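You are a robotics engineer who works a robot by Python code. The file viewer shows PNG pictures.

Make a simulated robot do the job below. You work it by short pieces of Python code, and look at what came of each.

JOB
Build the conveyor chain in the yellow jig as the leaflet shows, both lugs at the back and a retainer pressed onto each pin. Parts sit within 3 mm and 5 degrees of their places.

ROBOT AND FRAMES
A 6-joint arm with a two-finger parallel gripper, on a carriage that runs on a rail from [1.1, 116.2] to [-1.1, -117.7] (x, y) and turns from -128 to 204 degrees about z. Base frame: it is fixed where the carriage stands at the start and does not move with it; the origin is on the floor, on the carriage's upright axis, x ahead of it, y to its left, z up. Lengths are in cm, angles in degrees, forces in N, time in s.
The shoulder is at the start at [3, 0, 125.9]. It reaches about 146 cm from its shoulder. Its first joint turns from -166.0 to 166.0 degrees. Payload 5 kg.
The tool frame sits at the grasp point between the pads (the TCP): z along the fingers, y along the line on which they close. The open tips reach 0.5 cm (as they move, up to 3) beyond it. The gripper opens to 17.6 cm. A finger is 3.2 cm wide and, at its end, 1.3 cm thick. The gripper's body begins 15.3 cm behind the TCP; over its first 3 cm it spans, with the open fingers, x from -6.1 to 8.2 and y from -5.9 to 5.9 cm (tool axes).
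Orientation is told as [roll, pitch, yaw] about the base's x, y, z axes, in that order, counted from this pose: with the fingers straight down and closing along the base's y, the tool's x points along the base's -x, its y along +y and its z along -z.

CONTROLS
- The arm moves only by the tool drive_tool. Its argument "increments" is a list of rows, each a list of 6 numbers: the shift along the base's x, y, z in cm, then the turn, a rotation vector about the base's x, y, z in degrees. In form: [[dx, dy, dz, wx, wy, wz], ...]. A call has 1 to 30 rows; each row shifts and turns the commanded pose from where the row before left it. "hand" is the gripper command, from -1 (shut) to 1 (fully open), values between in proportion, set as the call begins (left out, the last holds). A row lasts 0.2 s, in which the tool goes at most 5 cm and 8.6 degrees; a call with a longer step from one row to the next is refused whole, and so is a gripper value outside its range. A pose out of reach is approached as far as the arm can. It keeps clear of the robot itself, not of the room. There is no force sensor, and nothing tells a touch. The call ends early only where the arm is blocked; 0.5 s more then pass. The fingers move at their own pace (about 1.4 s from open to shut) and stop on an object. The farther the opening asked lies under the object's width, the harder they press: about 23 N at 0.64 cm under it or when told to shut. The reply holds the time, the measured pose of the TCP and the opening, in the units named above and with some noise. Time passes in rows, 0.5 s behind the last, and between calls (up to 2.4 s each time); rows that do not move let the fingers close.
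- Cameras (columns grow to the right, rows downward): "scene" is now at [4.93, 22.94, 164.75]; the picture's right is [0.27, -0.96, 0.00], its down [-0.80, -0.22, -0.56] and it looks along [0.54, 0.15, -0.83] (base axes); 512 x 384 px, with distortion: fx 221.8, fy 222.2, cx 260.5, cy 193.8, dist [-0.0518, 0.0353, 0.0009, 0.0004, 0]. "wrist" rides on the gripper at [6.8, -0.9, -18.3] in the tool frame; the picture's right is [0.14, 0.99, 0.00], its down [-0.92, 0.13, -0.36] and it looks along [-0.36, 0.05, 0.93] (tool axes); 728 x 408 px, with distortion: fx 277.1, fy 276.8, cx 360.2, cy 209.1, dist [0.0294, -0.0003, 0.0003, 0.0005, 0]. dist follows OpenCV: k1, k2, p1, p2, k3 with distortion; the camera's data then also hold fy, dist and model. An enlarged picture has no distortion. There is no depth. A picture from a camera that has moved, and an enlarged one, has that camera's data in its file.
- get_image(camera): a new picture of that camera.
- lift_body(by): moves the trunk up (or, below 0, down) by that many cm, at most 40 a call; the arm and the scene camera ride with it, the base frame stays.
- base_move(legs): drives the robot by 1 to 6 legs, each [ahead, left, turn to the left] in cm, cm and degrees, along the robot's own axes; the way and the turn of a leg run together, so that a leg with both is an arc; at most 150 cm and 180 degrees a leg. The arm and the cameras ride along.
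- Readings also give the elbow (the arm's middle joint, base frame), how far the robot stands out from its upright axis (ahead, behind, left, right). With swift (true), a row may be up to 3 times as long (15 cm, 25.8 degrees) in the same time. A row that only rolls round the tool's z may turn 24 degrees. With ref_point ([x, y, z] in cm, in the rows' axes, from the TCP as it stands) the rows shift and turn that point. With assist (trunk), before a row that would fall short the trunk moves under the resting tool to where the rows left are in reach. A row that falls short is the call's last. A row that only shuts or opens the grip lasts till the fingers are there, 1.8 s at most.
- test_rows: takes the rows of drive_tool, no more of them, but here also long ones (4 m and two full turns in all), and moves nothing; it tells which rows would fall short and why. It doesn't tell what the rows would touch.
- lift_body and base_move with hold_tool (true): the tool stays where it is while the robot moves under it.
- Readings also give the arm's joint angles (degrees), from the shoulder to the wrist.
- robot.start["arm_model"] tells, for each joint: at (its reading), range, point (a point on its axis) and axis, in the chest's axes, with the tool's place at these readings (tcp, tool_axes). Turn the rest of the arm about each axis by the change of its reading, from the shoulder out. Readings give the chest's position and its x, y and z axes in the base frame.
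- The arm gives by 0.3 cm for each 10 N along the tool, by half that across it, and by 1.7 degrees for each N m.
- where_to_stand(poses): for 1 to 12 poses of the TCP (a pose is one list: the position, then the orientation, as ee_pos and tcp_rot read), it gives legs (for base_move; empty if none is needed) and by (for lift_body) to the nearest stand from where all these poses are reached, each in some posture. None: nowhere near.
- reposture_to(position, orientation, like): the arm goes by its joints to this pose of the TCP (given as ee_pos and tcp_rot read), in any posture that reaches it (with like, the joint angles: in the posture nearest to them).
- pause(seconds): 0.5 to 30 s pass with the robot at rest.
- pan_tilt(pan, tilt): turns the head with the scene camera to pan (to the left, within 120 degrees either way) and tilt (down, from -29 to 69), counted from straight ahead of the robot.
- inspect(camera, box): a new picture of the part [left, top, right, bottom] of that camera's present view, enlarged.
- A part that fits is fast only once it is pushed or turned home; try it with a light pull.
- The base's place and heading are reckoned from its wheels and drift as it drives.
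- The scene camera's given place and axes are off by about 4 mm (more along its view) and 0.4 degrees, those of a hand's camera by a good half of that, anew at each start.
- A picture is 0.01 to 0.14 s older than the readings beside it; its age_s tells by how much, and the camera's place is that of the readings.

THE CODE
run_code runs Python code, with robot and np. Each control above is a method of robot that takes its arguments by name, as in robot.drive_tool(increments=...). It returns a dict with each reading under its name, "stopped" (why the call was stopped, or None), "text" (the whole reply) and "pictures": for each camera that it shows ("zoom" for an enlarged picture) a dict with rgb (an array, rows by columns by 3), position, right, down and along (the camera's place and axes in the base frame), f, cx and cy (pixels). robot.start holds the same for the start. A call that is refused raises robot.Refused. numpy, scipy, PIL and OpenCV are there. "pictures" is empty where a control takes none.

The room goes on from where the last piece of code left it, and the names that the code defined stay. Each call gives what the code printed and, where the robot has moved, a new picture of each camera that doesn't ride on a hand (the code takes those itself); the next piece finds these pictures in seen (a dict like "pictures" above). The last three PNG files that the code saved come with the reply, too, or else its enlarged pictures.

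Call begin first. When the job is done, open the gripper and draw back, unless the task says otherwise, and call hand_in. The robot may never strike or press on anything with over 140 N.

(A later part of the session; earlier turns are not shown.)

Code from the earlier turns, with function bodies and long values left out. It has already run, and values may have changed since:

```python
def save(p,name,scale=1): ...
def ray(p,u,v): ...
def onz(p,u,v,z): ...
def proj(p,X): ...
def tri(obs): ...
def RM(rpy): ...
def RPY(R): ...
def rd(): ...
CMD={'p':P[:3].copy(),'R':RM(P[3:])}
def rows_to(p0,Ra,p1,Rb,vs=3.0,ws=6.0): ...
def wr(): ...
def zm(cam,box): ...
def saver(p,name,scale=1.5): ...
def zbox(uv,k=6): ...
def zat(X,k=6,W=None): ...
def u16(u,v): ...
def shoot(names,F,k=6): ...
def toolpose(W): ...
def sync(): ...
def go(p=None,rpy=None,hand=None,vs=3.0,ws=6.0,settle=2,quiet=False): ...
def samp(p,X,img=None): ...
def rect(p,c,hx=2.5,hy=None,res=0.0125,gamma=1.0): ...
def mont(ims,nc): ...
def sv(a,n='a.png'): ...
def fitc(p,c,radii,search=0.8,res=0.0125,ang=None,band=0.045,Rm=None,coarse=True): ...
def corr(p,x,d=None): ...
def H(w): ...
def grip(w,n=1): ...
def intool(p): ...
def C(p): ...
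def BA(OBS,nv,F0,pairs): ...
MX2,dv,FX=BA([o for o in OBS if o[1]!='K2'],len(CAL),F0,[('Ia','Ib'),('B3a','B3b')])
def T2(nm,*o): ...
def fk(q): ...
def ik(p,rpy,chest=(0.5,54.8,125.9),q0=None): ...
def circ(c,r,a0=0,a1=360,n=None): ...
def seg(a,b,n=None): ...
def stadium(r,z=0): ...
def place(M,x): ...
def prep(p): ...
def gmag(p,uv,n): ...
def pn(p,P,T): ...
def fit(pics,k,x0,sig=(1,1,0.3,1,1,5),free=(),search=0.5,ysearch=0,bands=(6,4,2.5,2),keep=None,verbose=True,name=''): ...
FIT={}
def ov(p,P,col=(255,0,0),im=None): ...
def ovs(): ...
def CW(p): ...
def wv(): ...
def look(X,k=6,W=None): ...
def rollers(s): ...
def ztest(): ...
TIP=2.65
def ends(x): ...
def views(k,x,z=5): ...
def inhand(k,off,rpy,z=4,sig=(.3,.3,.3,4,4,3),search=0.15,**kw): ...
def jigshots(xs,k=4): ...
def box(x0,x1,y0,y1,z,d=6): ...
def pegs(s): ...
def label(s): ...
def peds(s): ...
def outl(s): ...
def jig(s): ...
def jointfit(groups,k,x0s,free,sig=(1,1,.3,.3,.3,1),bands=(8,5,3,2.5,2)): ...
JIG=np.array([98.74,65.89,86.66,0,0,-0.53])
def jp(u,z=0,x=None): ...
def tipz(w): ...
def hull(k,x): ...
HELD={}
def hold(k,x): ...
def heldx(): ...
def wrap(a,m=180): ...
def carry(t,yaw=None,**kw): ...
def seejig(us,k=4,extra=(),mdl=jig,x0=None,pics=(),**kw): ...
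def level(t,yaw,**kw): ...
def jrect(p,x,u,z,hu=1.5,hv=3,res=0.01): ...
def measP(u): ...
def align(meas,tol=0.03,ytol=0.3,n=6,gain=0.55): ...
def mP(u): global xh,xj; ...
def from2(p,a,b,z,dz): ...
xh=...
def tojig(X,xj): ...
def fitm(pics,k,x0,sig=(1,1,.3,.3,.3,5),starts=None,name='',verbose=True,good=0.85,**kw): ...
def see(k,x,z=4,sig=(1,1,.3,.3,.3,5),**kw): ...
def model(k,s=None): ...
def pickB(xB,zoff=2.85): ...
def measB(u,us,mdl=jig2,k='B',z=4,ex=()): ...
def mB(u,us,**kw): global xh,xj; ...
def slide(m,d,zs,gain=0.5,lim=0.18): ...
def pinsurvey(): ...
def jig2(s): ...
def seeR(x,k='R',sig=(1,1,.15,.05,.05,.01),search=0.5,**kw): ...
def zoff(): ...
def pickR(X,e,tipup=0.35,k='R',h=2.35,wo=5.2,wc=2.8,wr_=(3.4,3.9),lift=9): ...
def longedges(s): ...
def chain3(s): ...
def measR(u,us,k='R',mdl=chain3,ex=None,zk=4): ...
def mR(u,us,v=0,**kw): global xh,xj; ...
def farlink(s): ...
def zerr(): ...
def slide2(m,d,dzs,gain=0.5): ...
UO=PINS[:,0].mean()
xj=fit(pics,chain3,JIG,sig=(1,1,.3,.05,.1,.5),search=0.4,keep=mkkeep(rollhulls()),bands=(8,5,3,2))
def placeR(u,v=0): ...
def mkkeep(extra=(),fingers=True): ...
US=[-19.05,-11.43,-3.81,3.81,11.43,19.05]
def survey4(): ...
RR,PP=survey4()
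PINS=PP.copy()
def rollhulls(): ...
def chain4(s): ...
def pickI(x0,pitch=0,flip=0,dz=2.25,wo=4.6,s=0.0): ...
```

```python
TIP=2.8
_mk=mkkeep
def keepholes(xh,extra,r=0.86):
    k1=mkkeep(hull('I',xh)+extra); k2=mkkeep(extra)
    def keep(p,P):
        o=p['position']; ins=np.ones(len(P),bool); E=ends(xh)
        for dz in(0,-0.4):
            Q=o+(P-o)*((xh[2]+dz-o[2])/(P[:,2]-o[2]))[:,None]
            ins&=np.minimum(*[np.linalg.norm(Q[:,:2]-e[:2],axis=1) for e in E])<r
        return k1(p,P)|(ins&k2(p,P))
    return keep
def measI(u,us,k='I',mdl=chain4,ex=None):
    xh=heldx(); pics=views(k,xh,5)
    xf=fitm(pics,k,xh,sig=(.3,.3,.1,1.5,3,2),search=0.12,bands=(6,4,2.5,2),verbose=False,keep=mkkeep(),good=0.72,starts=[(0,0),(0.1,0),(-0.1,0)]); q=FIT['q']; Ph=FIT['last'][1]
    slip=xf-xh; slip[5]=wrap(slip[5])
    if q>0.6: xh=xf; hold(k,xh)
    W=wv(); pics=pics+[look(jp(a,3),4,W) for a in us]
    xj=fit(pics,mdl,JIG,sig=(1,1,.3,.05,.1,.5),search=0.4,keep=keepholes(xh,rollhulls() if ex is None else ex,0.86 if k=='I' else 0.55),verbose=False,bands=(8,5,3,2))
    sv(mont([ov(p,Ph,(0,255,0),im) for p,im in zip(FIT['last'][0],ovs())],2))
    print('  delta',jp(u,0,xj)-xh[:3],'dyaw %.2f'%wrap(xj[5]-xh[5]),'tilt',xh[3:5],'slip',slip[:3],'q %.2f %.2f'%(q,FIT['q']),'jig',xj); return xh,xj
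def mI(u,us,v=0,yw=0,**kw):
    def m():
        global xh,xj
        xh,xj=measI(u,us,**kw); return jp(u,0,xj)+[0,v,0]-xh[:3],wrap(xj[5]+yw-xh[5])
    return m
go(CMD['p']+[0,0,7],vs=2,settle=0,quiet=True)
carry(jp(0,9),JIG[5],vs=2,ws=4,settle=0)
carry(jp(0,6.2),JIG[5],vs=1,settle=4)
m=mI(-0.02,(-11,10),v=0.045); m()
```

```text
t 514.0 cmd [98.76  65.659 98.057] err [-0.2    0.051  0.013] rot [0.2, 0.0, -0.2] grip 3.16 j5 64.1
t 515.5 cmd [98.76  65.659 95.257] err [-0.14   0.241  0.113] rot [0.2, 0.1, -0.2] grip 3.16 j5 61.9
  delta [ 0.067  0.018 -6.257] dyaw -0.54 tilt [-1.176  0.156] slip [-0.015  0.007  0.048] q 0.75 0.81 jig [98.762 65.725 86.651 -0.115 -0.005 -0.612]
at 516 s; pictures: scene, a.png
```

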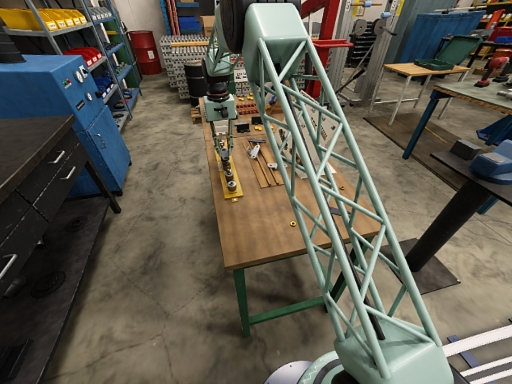

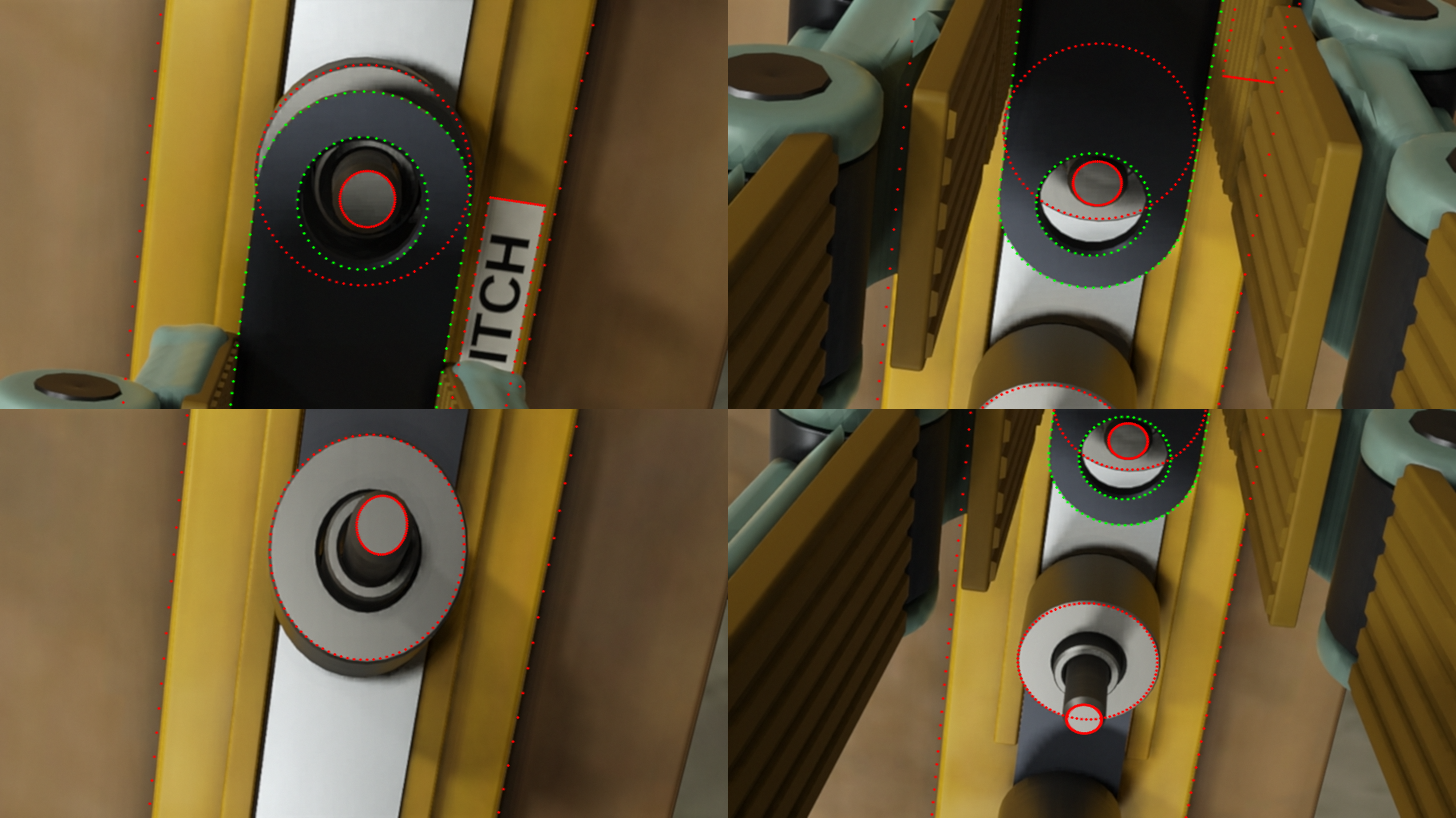

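```python
go(CMD['p']+[0.03,0.03,-2.15],CMD['e']+[0,0,-0.3],vs=0.7,settle=3,quiet=True)
d,dy=align(m,tol=0.045,ytol=0.4,n=8,gain=0.7)
if np.abs(d[:2]).max()<0.07:
    go(CMD['p']+[0,0,d[2]+3.6],vs=0.25,settle=3,quiet=True); d,dy=m(); print(zerr())
    if d[2]>-3.72:
        go(CMD['p']+[0,0,d[2]+3.27],vs=0.25,settle=3,quiet=True); d,dy=m(); print(zerr())
```

```text
delta [-0.069 -0.077 -4.113] dyaw 0.00 tilt [-0.494  0.285] slip [-0.001 -0.002 -0.   ] q 0.83 0.91 jig [98.656 65.659 86.644 -0.117  0.033 -0.588]
  moved [-0.048 -0.023] 0
  delta [ 0.018 -0.107 -4.076] dyaw 0.01 tilt [-0.172  0.241] slip [-0.001 -0.002 -0.008] q 0.80 0.87 jig [98.693 65.604 86.673 -0.128  0.046 -0.581]
  moved [ 0.    -0.044] 0
  delta [-0.058  0.022 -4.03 ] dyaw 0.02 tilt [0.06  0.258] slip [-0.     0.003 -0.002] q 0.83 0.92 jig [98.617 65.693 86.717 -0.093  0.086 -0.527]
  moved [-0.041  0.047] 0
  delta [ 0.04  -0.007 -3.994] dyaw 0.03 tilt [-0.104  0.198] slip [ 0.001 -0.004 -0.004] q 0.83 0.88 jig [98.675 65.706 86.749 -0.138  0.047 -0.478]
  delta [ 0.045 -0.028 -3.62 ] dyaw -0.01 tilt [-0.236  0.31 ] slip [0.001 0.001 0.01 ] q 0.75 0.91 jig [98.682 65.687 86.74  -0.107  0.06  -0.645]
-0.04581415943775369
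  delta [ 0.039 -0.013 -3.479] dyaw -0.03 tilt [-1.178 -0.023] slip [0.004 0.001 0.024] q 0.73 0.89 jig [98.68  65.703 86.554 -0.09   0.008 -0.653]
0.2362897388471481
at 522 s; pictures: scene, a.png
```

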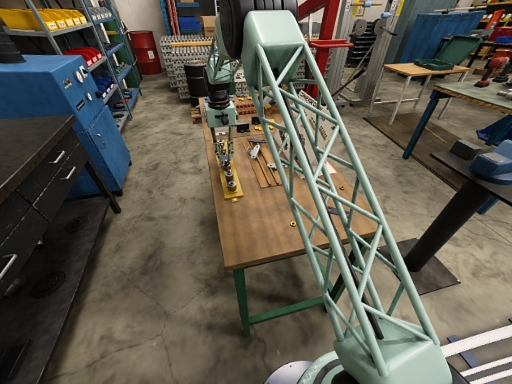

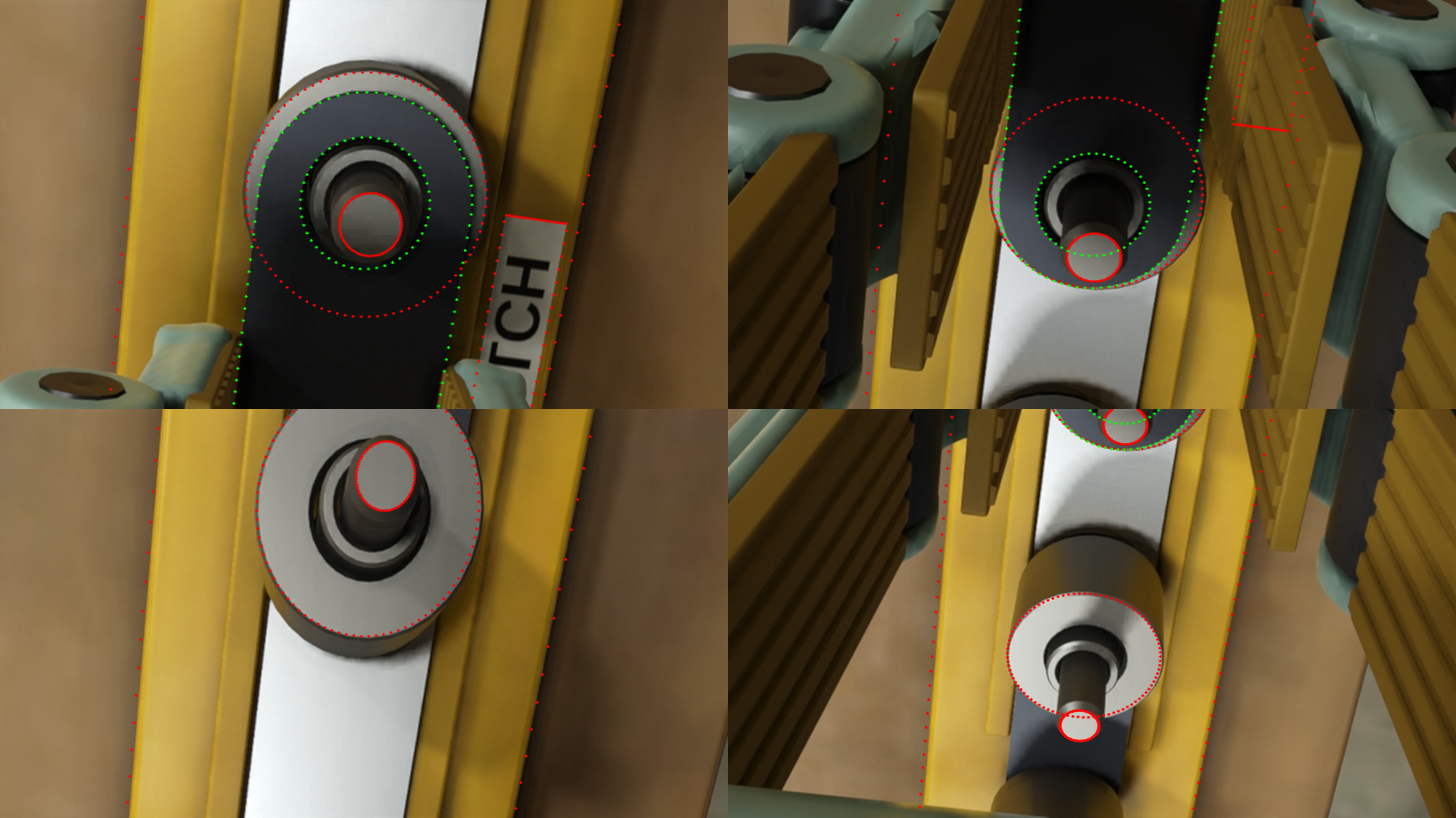

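```python
go(CMD['p']+[0,0,0.15],settle=1,quiet=True)
print(grip(4.6,3)); go(CMD['p']+[0,0,4],vs=1,settle=3,quiet=True)
def checkI(u,us,k='I',z=3.45):
    x0=np.r_[jp(u,z),0,0,JIG[5]+(0 if k=='I' else 0)]; pics=views(k,x0,5)
    x=fitm(pics,k,x0,sig=(.3,.3,.2,1.5,3,2),search=0.3,keep=mkkeep(),verbose=False); q=FIT['q']; Ph=FIT['last'][1]
    W=wv(); pics+=[look(jp(a,3),4,W) for a in us]
    xj=fit(pics,chain4,JIG,sig=(1,1,.3,.05,.1,.5),search=0.4,keep=keepholes(x,rollhulls()+IH),verbose=False,bands=(8,5,3,2))
    print('in jig',tojig(x[:3],xj),x[3:]-xj[3:],'q %.2f %.2f'%(q,FIT['q']))
    sv(mont([ov(p,Ph,(0,255,0),im) for p,im in zip(FIT['last'][0],ovs())],2),'c.png')
IH=[]
checkI(0,(-11,10))
IH+=hull('I',np.r_[jp(0,3.45),JIG[3:]])
go(CMD['p']+[0,0,4],vs=2,settle=0,quiet=True)
go([66,40,99],[0,0,40],settle=0,quiet=True)
pickI([56.62,27.5,85.57,0,0,52.8],dz=2.42+0.13-0.1)
```

```text
4.65
in jig [-0.063  0.012  3.465] [-0.332  0.164  0.039] q 0.82 0.90
I [56.886 27.587 85.515 -0.027 -0.215 52.91 ] q 0.87
I [56.817 27.559 85.464 -0.076 -0.316 52.843] q 0.88
t 534.7 cmd [56.817 27.559 87.914] err [-0.107  0.101  0.096] rot [0.0, -0.1, 52.9] grip 4.65 j5 24.5
I [56.735 27.629 85.479 -0.131 -0.277 52.852] q 0.90
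rel z 2.4356806388419585 wanted -0.01431936115804433
grip 3.2
I [56.792 27.596 86.994 -0.073 -0.201 52.944] q 0.87
in hand [-0.014  0.042  2.42 ]
at 537 s; pictures: scene, c.png, b.png
```

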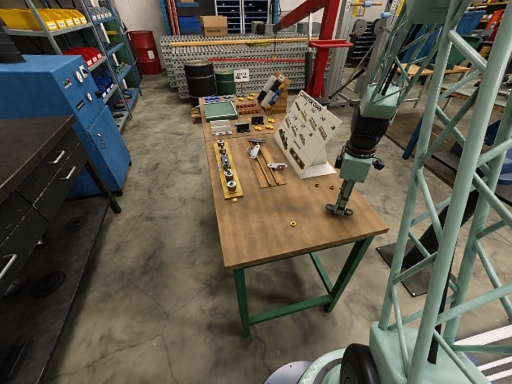

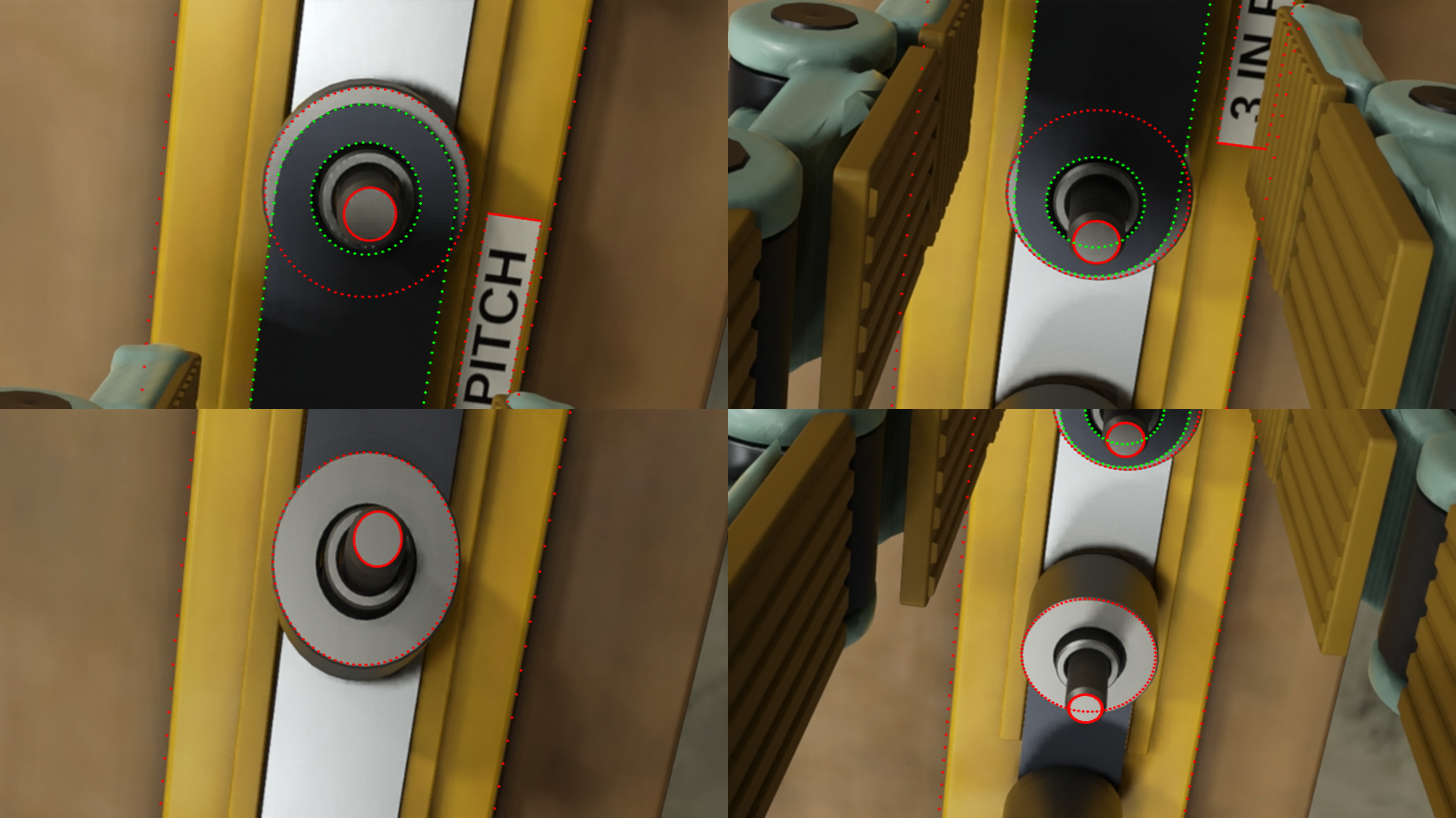

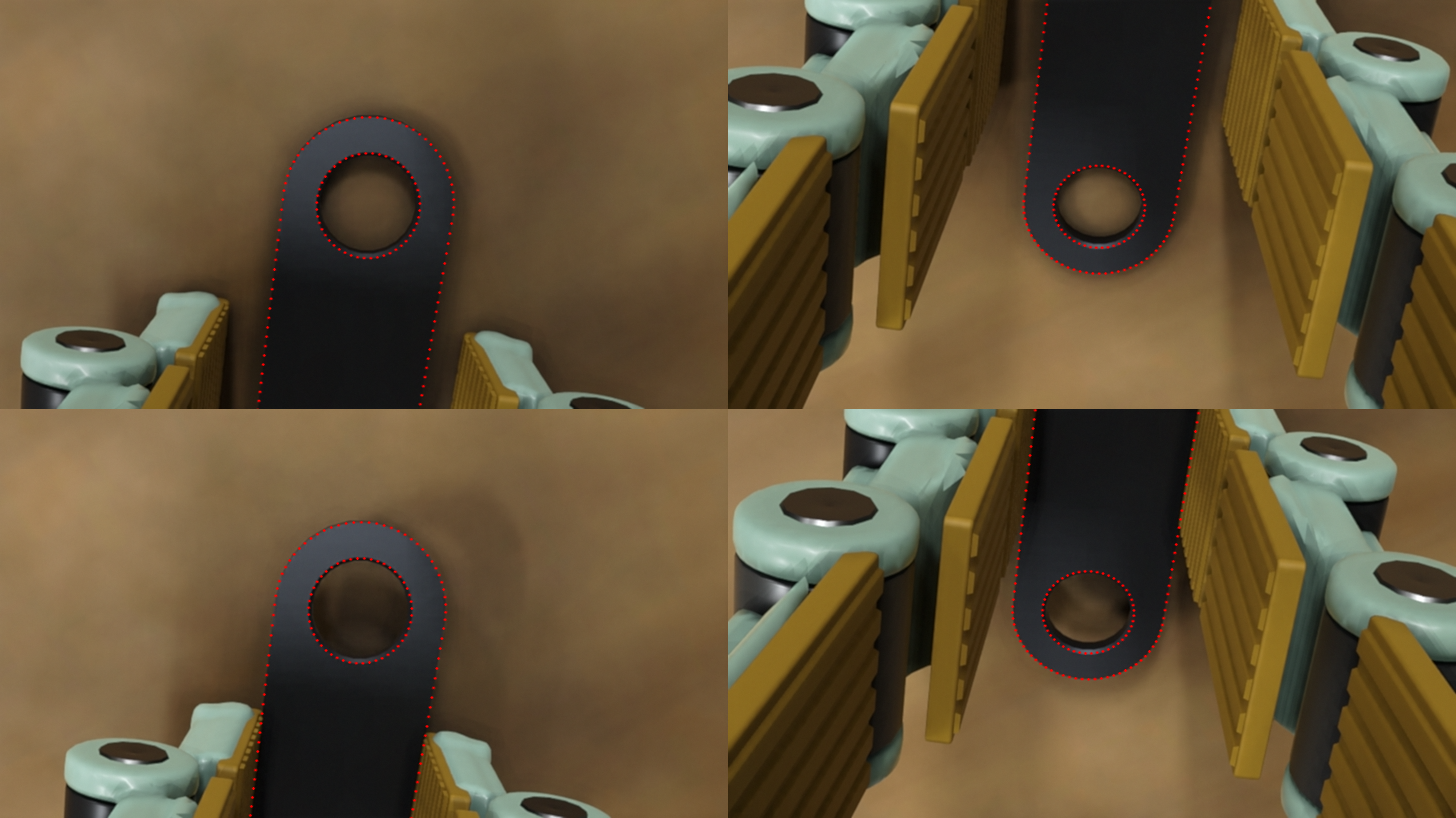

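```python
def placeI(u,us,v=0,**kw):
    global m
    m=mI(u,us,v=v,ex=rollhulls()+IH,**kw); d,dy=m(); assert FIT['q']>0.55
    go(CMD['p']+[d[0]*.7,d[1]*.7,0],CMD['e']+[0,0,dy*.6],settle=1,quiet=True)
    go(CMD['p']+[0,0,d[2]+4.1],vs=0.7,settle=3,quiet=True)
    d,dy=align(m,tol=0.045,ytol=0.4,n=8,gain=0.7); assert np.abs(d[:2]).max()<0.075
    go(CMD['p']+[0,0,d[2]+3.6],vs=0.25,settle=3,quiet=True); d,dy=m(); print(zerr()); assert d[2]>-3.75
    go(CMD['p']+[0,0,d[2]+3.3],vs=0.25,settle=3,quiet=True); d,dy=m(); print(zerr()); assert d[2]>-3.58
    go(CMD['p']+[0,0,0.12],settle=1,quiet=True)
    print(grip(4.6,3)); go(CMD['p']+[0,0,4],vs=1,settle=3,quiet=True)
    checkI(u,us)
go(CMD['p']+[0,0,9],vs=2,settle=0,quiet=True)
go([66,45,99],settle=0,vs=2,quiet=True)
carry(jp(-15.27,9),JIG[5],vs=2,ws=4,settle=0)
carry(jp(-15.27,6.2),JIG[5],vs=1,settle=4)
placeI(-15.27,(-4,3),v=0.0)
```

```text
t 544.3 cmd [83.406 65.8   98.08 ] err [-0.136  0.23  -0.02 ] rot [-0.2, 0.3, -0.5] grip 3.2 j5 50.6
t 545.8 cmd [83.406 65.8   95.28 ] err [-0.246  0.18  -0.02 ] rot [0.0, 0.1, -0.5] grip 3.2 j5 47.4
  delta [ 0.16  -0.039 -6.201] dyaw -0.21 tilt [-0.584 -0.098] slip [-0.015  0.001  0.02 ] q 0.79 0.67 jig [98.835 65.643 86.64  -0.006  0.149 -0.603]
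  delta [-0.033  0.002 -4.122] dyaw -0.21 tilt [-0.859  0.233] slip [-0.002  0.     0.04 ] q 0.78 0.71 jig [98.752 65.638 86.686  0.003  0.041 -0.67 ]
  delta [-0.032  0.005 -3.667] dyaw -0.25 tilt [-0.467  0.087] slip [ 0.006  0.    -0.01 ] q 0.76 0.71 jig [98.759 65.655 86.637 -0.001 -0.063 -0.619]
0.06443759356263001
  delta [-0.02  -0.018 -3.429] dyaw -0.26 tilt [-0.29  -0.156] slip [ 0.004 -0.004  0.001] q 0.77 0.69 jig [98.775 65.622 86.487 -0.042  0.021 -0.644]
0.22847329687469653
4.56
in jig [-15.302   0.009   3.522] [ 1.158 -0.57   0.241] q 0.76 0.75
at 553 s; pictures: scene, a.png, c.png
```

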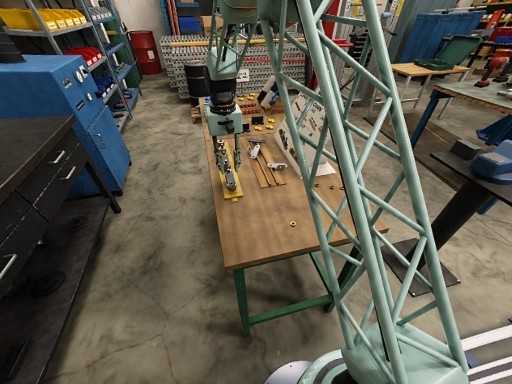

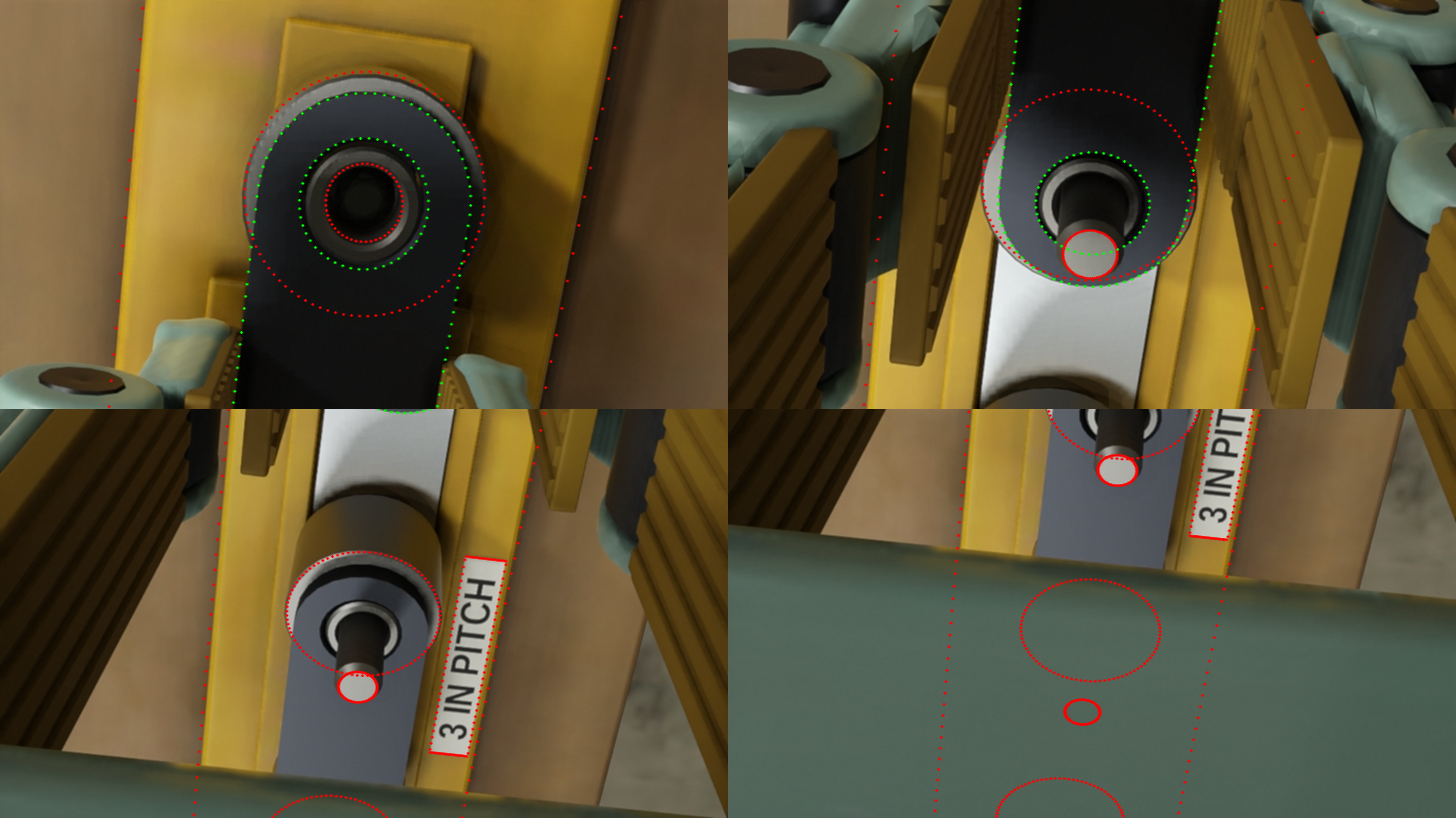

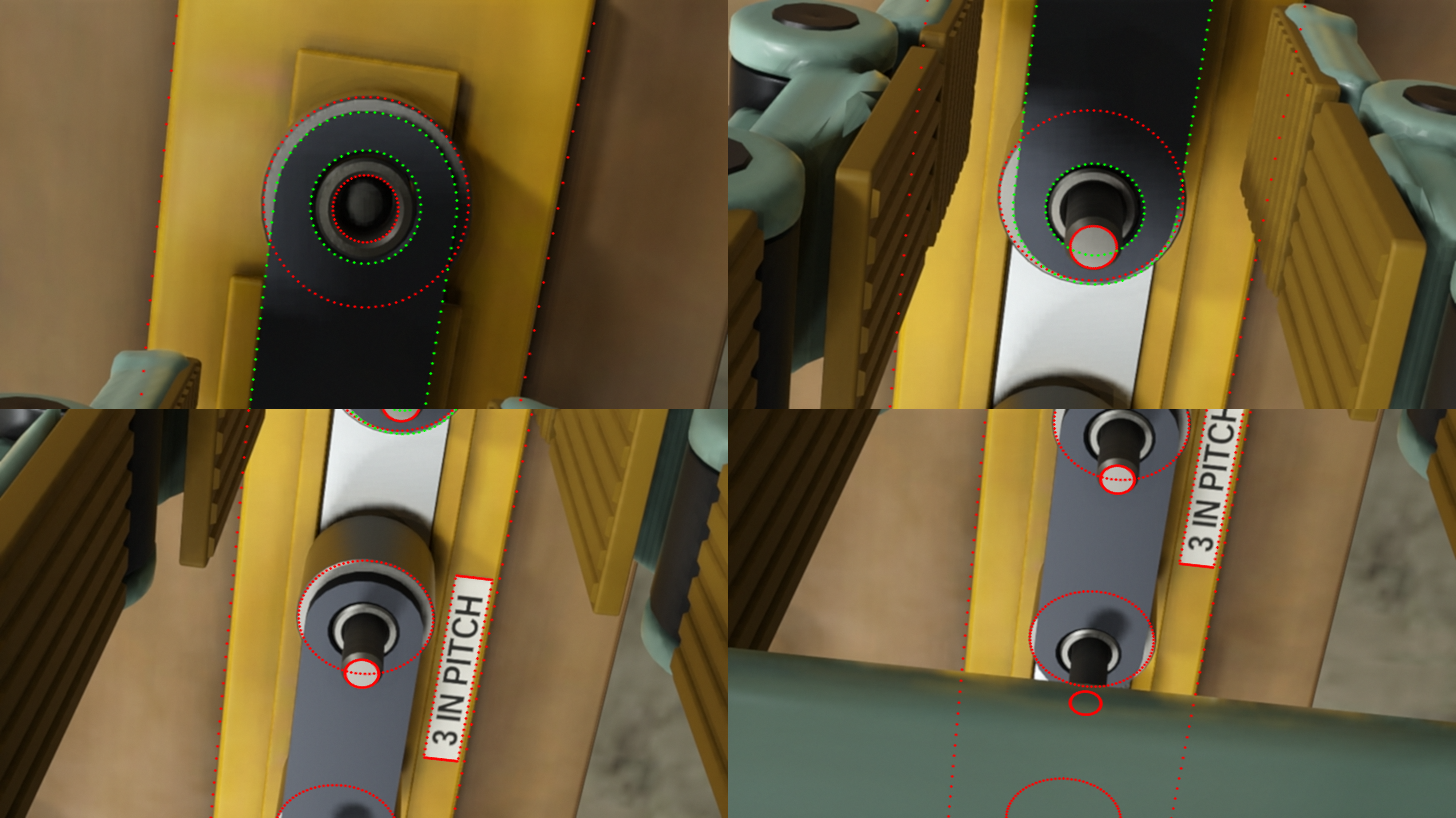

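```python
IH+=hull('I',np.r_[jp(-15.27,3.45),JIG[3:]])
go([88,60,101],[0,0,20],vs=2,settle=2)
r=robot.lift_body(by=14); r=rd(); pc=toolpose(wr())[0]; print(r['ee_pos'],r['tcp_rot'],pc,r['chest position'],CMD['p'])
CMD['p']=(np.array(r['ee_pos'])+pc)/2
for pit in(-12,-15,-18,-21):
    e=np.array([0,pit,64.6]); a=np.array([.429,.903,0]); tc=np.array([117.38,45.2,87.04+1.6*np.sin(np.radians(-pit))])+0.6*a; p=tc-RM(e)[:,2]*TIP
    print(pit,p,*ik(p,e,r['chest position']),*ik(p+[0,0,6],e,r['chest position']))
```

```text
t 554.9 cmd [ 88.  60. 101.] err [-0.21  0.41 -0.01] rot [0.0, -0.1, 19.9] grip 4.56 j5 55.9
[87.76, 60.36, 114.92] [0.0, -0.1, 19.8] [ 87.92   60.478 115.074] [0.45, 54.77, 121.58] [ 88.  60. 101.]
-12 [117.388  45.216  90.111] [  8.1  82.1  17.5  11.8  77.  -75. ] 0.0 [  8.1  80.9  13.1  11.6  82.6 -73.9] 0.0
-15 [117.327  45.087  90.159] [  9.   79.8  23.4  15.   73.1 -77.5] 0.0 [  9.   77.5  21.5  14.8  77.1 -76.4] 0.0
-18 [117.266  44.96   90.197] [  9.9  78.4  27.2  18.4  70.4 -80.1] 0.0 [  9.9  75.9  25.9  18.   74.  -78.9] 0.0
-21 [117.207  44.835  90.227] [ 10.8  77.5  30.1  21.9  68.4 -82.8] 0.0 [ 10.8  74.8  29.2  21.4  71.8 -81.4] 0.0
at 558 s; pictures: scene
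```

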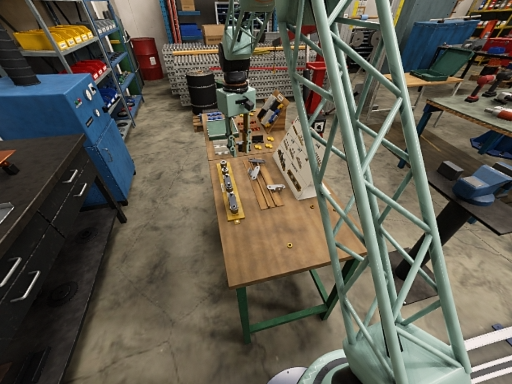

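```python
JIG[:2]=[98.66,65.95]
go([108,54,104],[0,-15,64.6],vs=2.5,ws=4,settle=0)
go([117.33,45.09,94],vs=1.5,settle=4)
xI=see('I',[117.38,45.2,87.4,0,0,64.6],sig=(1,1,.3,.5,.5,5)); o=ovs()
W=wv(); z=look(xI[:3],3,W)
sv(mont(o+[z['rgb'],rect(z,xI[:3]-[0,0,.4],4.08,7.28,res=0.02)],2))
```

```text
t 560.8 cmd [108.  54. 104.] err [ 0.02 -0.1  -0.23] rot [0.2, -15.0, 64.7] grip 4.56 j5 59.8
t 563.9 cmd [117.33  45.09  94.  ] err [-0.03 -0.08 -0.15] rot [0.1, -15.0, 64.7] grip 4.56 j5 76.1
I [117.307  45.34   87.43   -0.095  -0.179  64.633] q 0.77
at 564 s; pictures: scene, a.png
```

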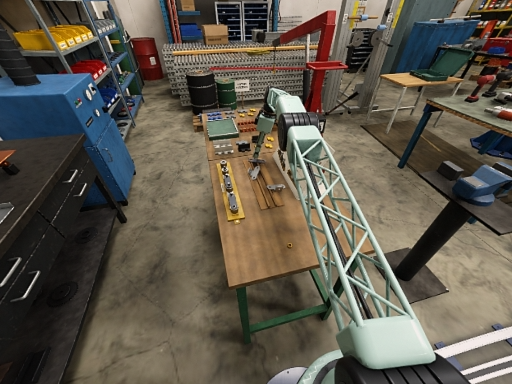

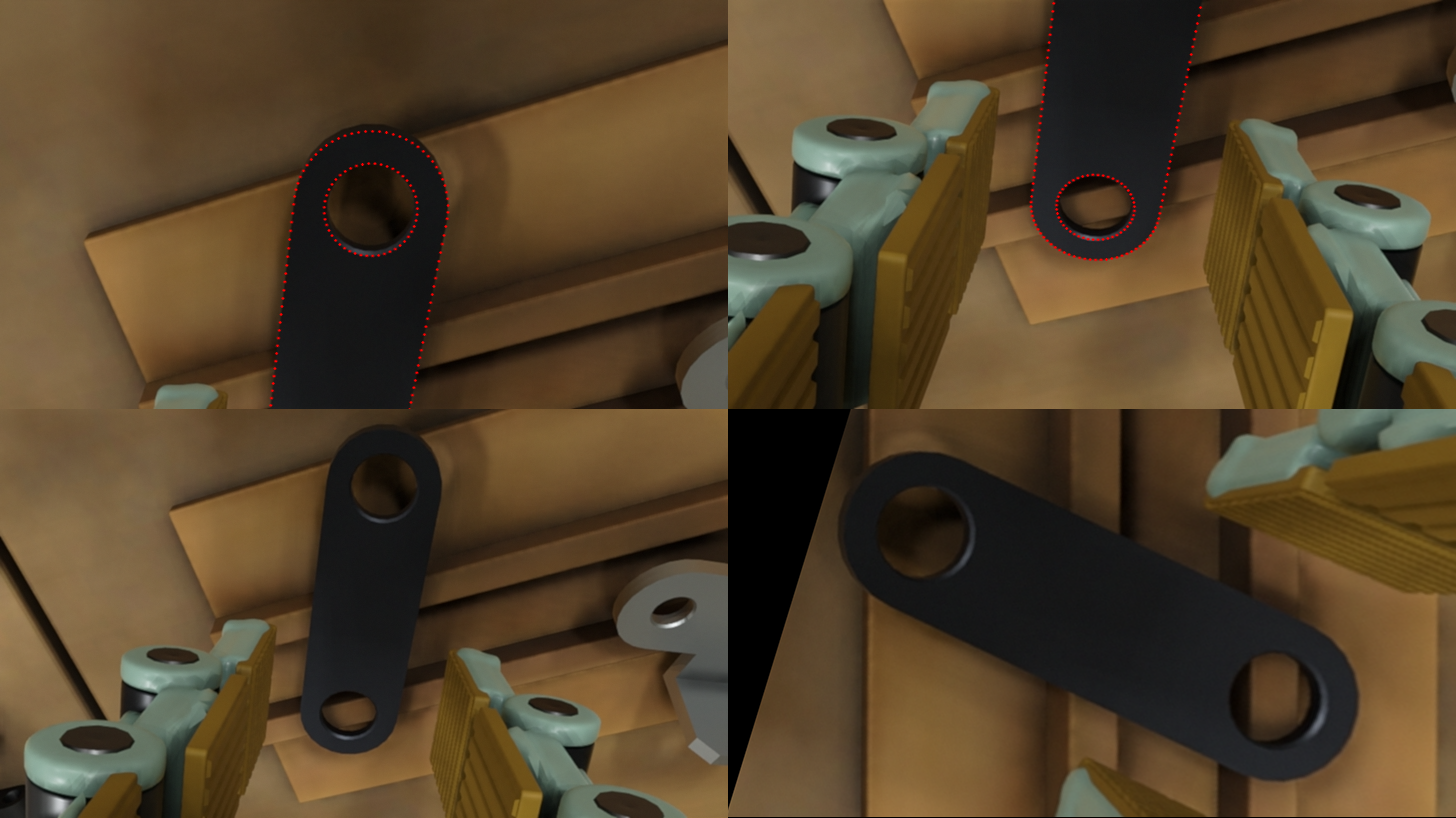

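```python
def pickI2(x,pitch=0,dz=2.42,s=0.0):
    def tgt(x):
        e=np.array([0,pitch,x[5]]); Rm=RM(e); a=np.array([np.cos(np.radians(e[2])),np.sin(np.radians(e[2])),0])
        tipc=x[:3]+a*s+[0,0,dz-TIP+1.6*abs(np.sin(np.radians(pitch)))]
        return tipc-Rm[:,2]*TIP,e
    p,e=tgt(x); go(p+[0,0,0.7],e,vs=1,settle=3,quiet=True)
    x=see('I',x,sig=(1,1,.3,.5,.5,5),search=0.3); assert FIT['q']>0.6
    p,e=tgt(x); go(p,e,vs=0.3,settle=3)
    x=see('I',x,sig=(1,1,.3,.5,.5,5),search=0.3); print('above wanted',p-tgt(x)[0]); o=ovs()
    if p[2]-tgt(x)[0][2]>0.06:
        go(tgt(x)[0],vs=0.3,settle=3); x=see('I',x,sig=(1,1,.3,.5,.5,5),search=0.3); print('above wanted',CMD['p']-tgt(x)[0])
    g=grip(2.3,3); print('grip',g); assert 3.0<g<3.4
    go(CMD['p']+[0,0,1.0],vs=0.3,settle=2,quiet=True)
    x=see('I',x+[0,0,1.0,0,0,0],sig=(.3,.3,.3,1.5,3,2),search=0.25); hold('I',x); print('in hand',HELD['p']); sv(mont(o+ovs(),2),'b.png')
pickI2(xI,-15,2.38,0.85)
```

```text
I [117.322  45.189  87.428  -0.166  -0.274  64.582] q 0.84
t 566.7 cmd [117.375  45.302  90.126] err [ 0.115 -0.112  0.004] rot [0.1, -15.0, 64.7] grip 4.56 j5 73.8
I [117.306  45.322  87.371  -0.158  -0.133  64.56 ] q 0.85
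above wanted [ 0.015 -0.133  0.057]
grip 3.18
I [117.331  45.314  88.344   0.047  -0.146  64.63 ] q 0.75
in hand [0.728 0.045 2.686]
at 569 s; pictures: scene, b.png
```

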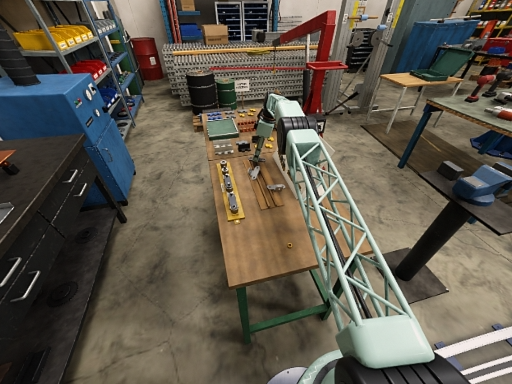

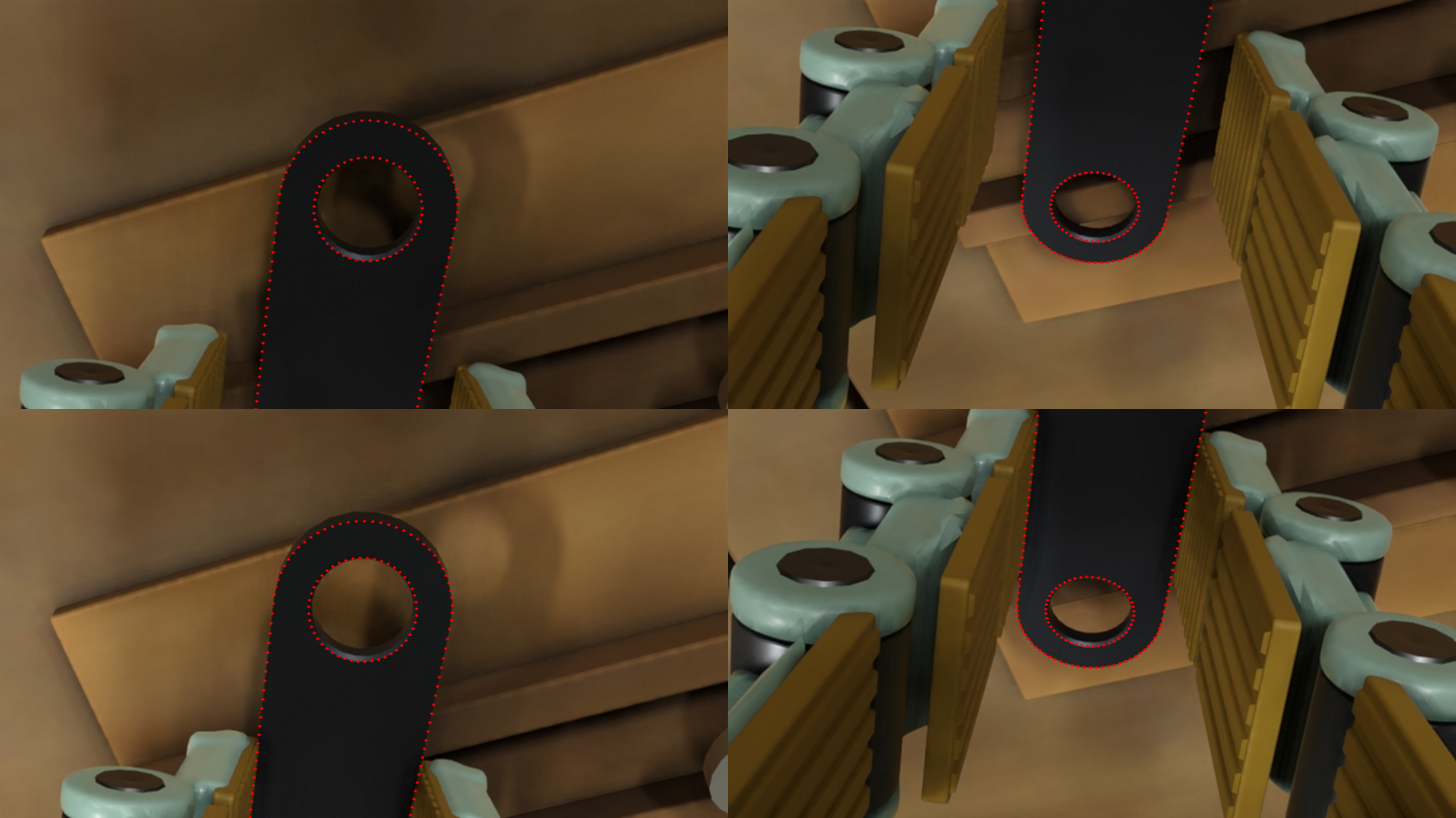

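```python
go(CMD['p']+[-0.5,0,3.5],vs=0.7,settle=0,quiet=True)
carry([114,52,95.5],40,vs=1,ws=3,settle=0,quiet=True)
carry(jp(15.23,9),JIG[5],vs=1.2,ws=3,settle=0)
carry(jp(15.23,6.3),JIG[5],vs=0.7,settle=4)
m=mI(15.23,(4,),v=0.01,ex=rollhulls()+IH); m()
```

```text
t 576.7 cmd [113.897  65.764  98.443] err [ 0.003 -0.134  0.047] rot [0.1, -15.2, -0.5] grip 3.18 j5 46.1
t 578.4 cmd [113.897  65.764  95.743] err [-0.127  0.096 -0.133] rot [0.1, -15.1, -0.4] grip 3.18 j5 44.3
  delta [-0.025 -0.165 -6.159] dyaw 0.03 tilt [-0.157 -0.292] slip [ 0.003 -0.003  0.002] q 0.80 0.79 jig [98.637 65.785 86.796 -0.051 -0.03  -0.542]
at 578 s; pictures: scene, a.png
```

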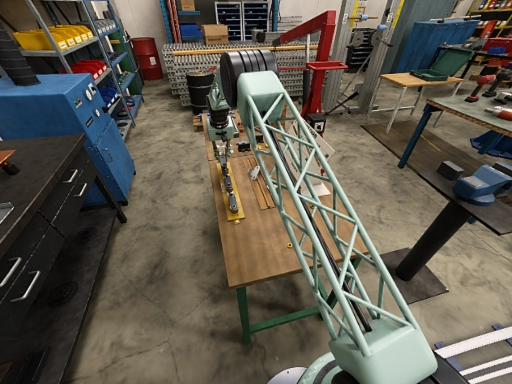

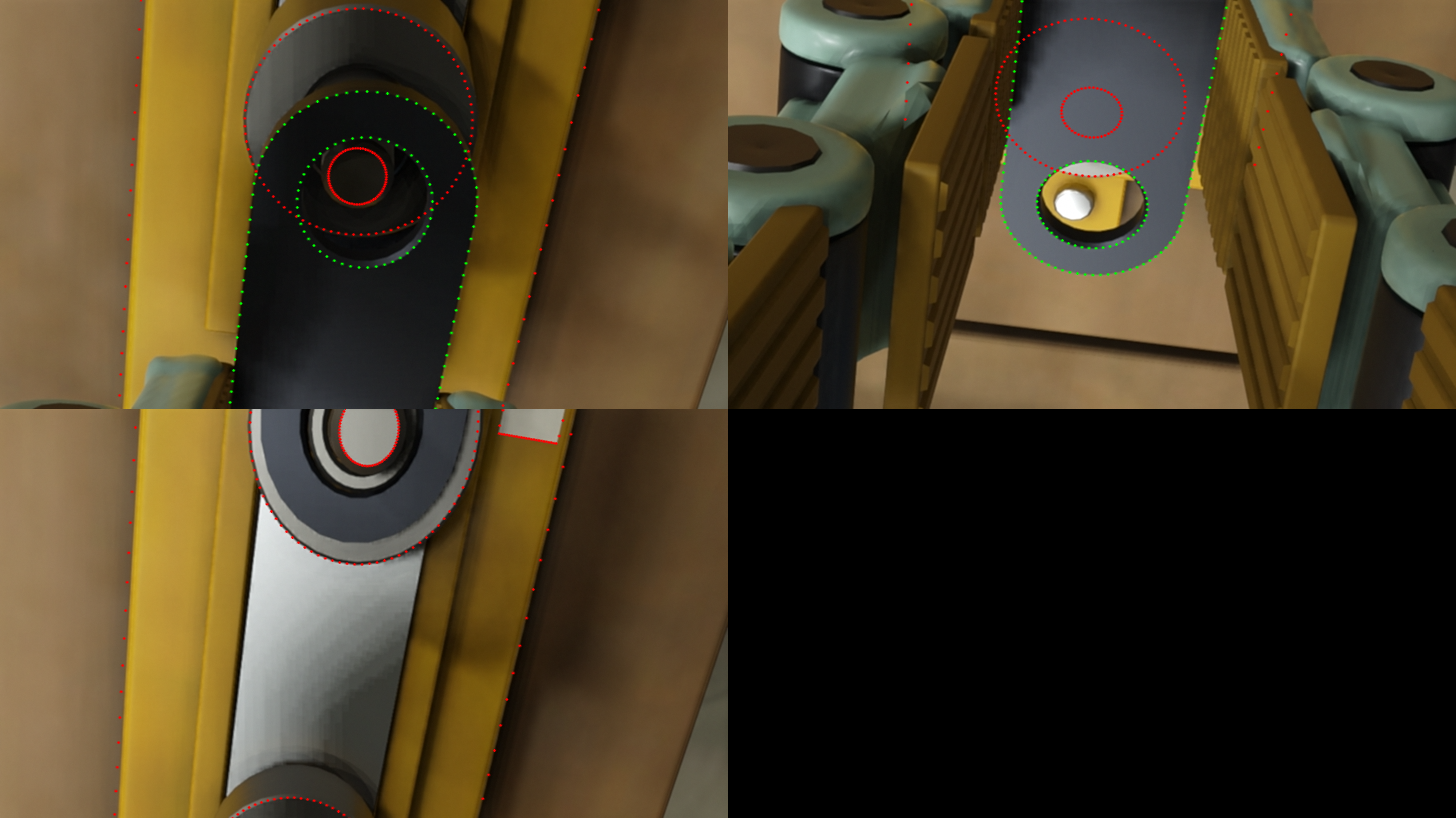

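```python
JIG[:2]=[98.65,65.82]
placeI(15.23,(5,),v=0.0)
```

```text
delta [-0.027 -0.163 -6.161] dyaw 0.03 tilt [-0.169 -0.313] slip [ 0.002  0.    -0.004] q 0.79 0.80 jig [98.638 65.787 86.79  -0.048 -0.027 -0.537]
  delta [-0.019 -0.041 -4.108] dyaw 0.06 tilt [-0.214 -0.278] slip [-0.008  0.003  0.019] q 0.81 0.86 jig [98.618 65.781 86.788 -0.035 -0.079 -0.472]
  delta [-0.012 -0.041 -3.69 ] dyaw 0.06 tilt [-0.182 -0.186] slip [-0.008 -0.     0.021] q 0.75 0.83 jig [98.618 65.798 86.712 -0.012 -0.106 -0.538]
-0.06321657507162115
  delta [-0.079 -0.025 -3.38 ] dyaw 0.05 tilt [-0.021 -0.099] slip [-0.002  0.001 -0.   ] q 0.80 0.80 jig [98.549 65.808 86.63  -0.028 -0.113 -0.511]
0.12812485597147827
4.64
in jig [15.054 -0.024  3.718] [-0.22  -0.176 -0.023] q 0.80 0.45
at 586 s; pictures: scene, a.png, c.png
```

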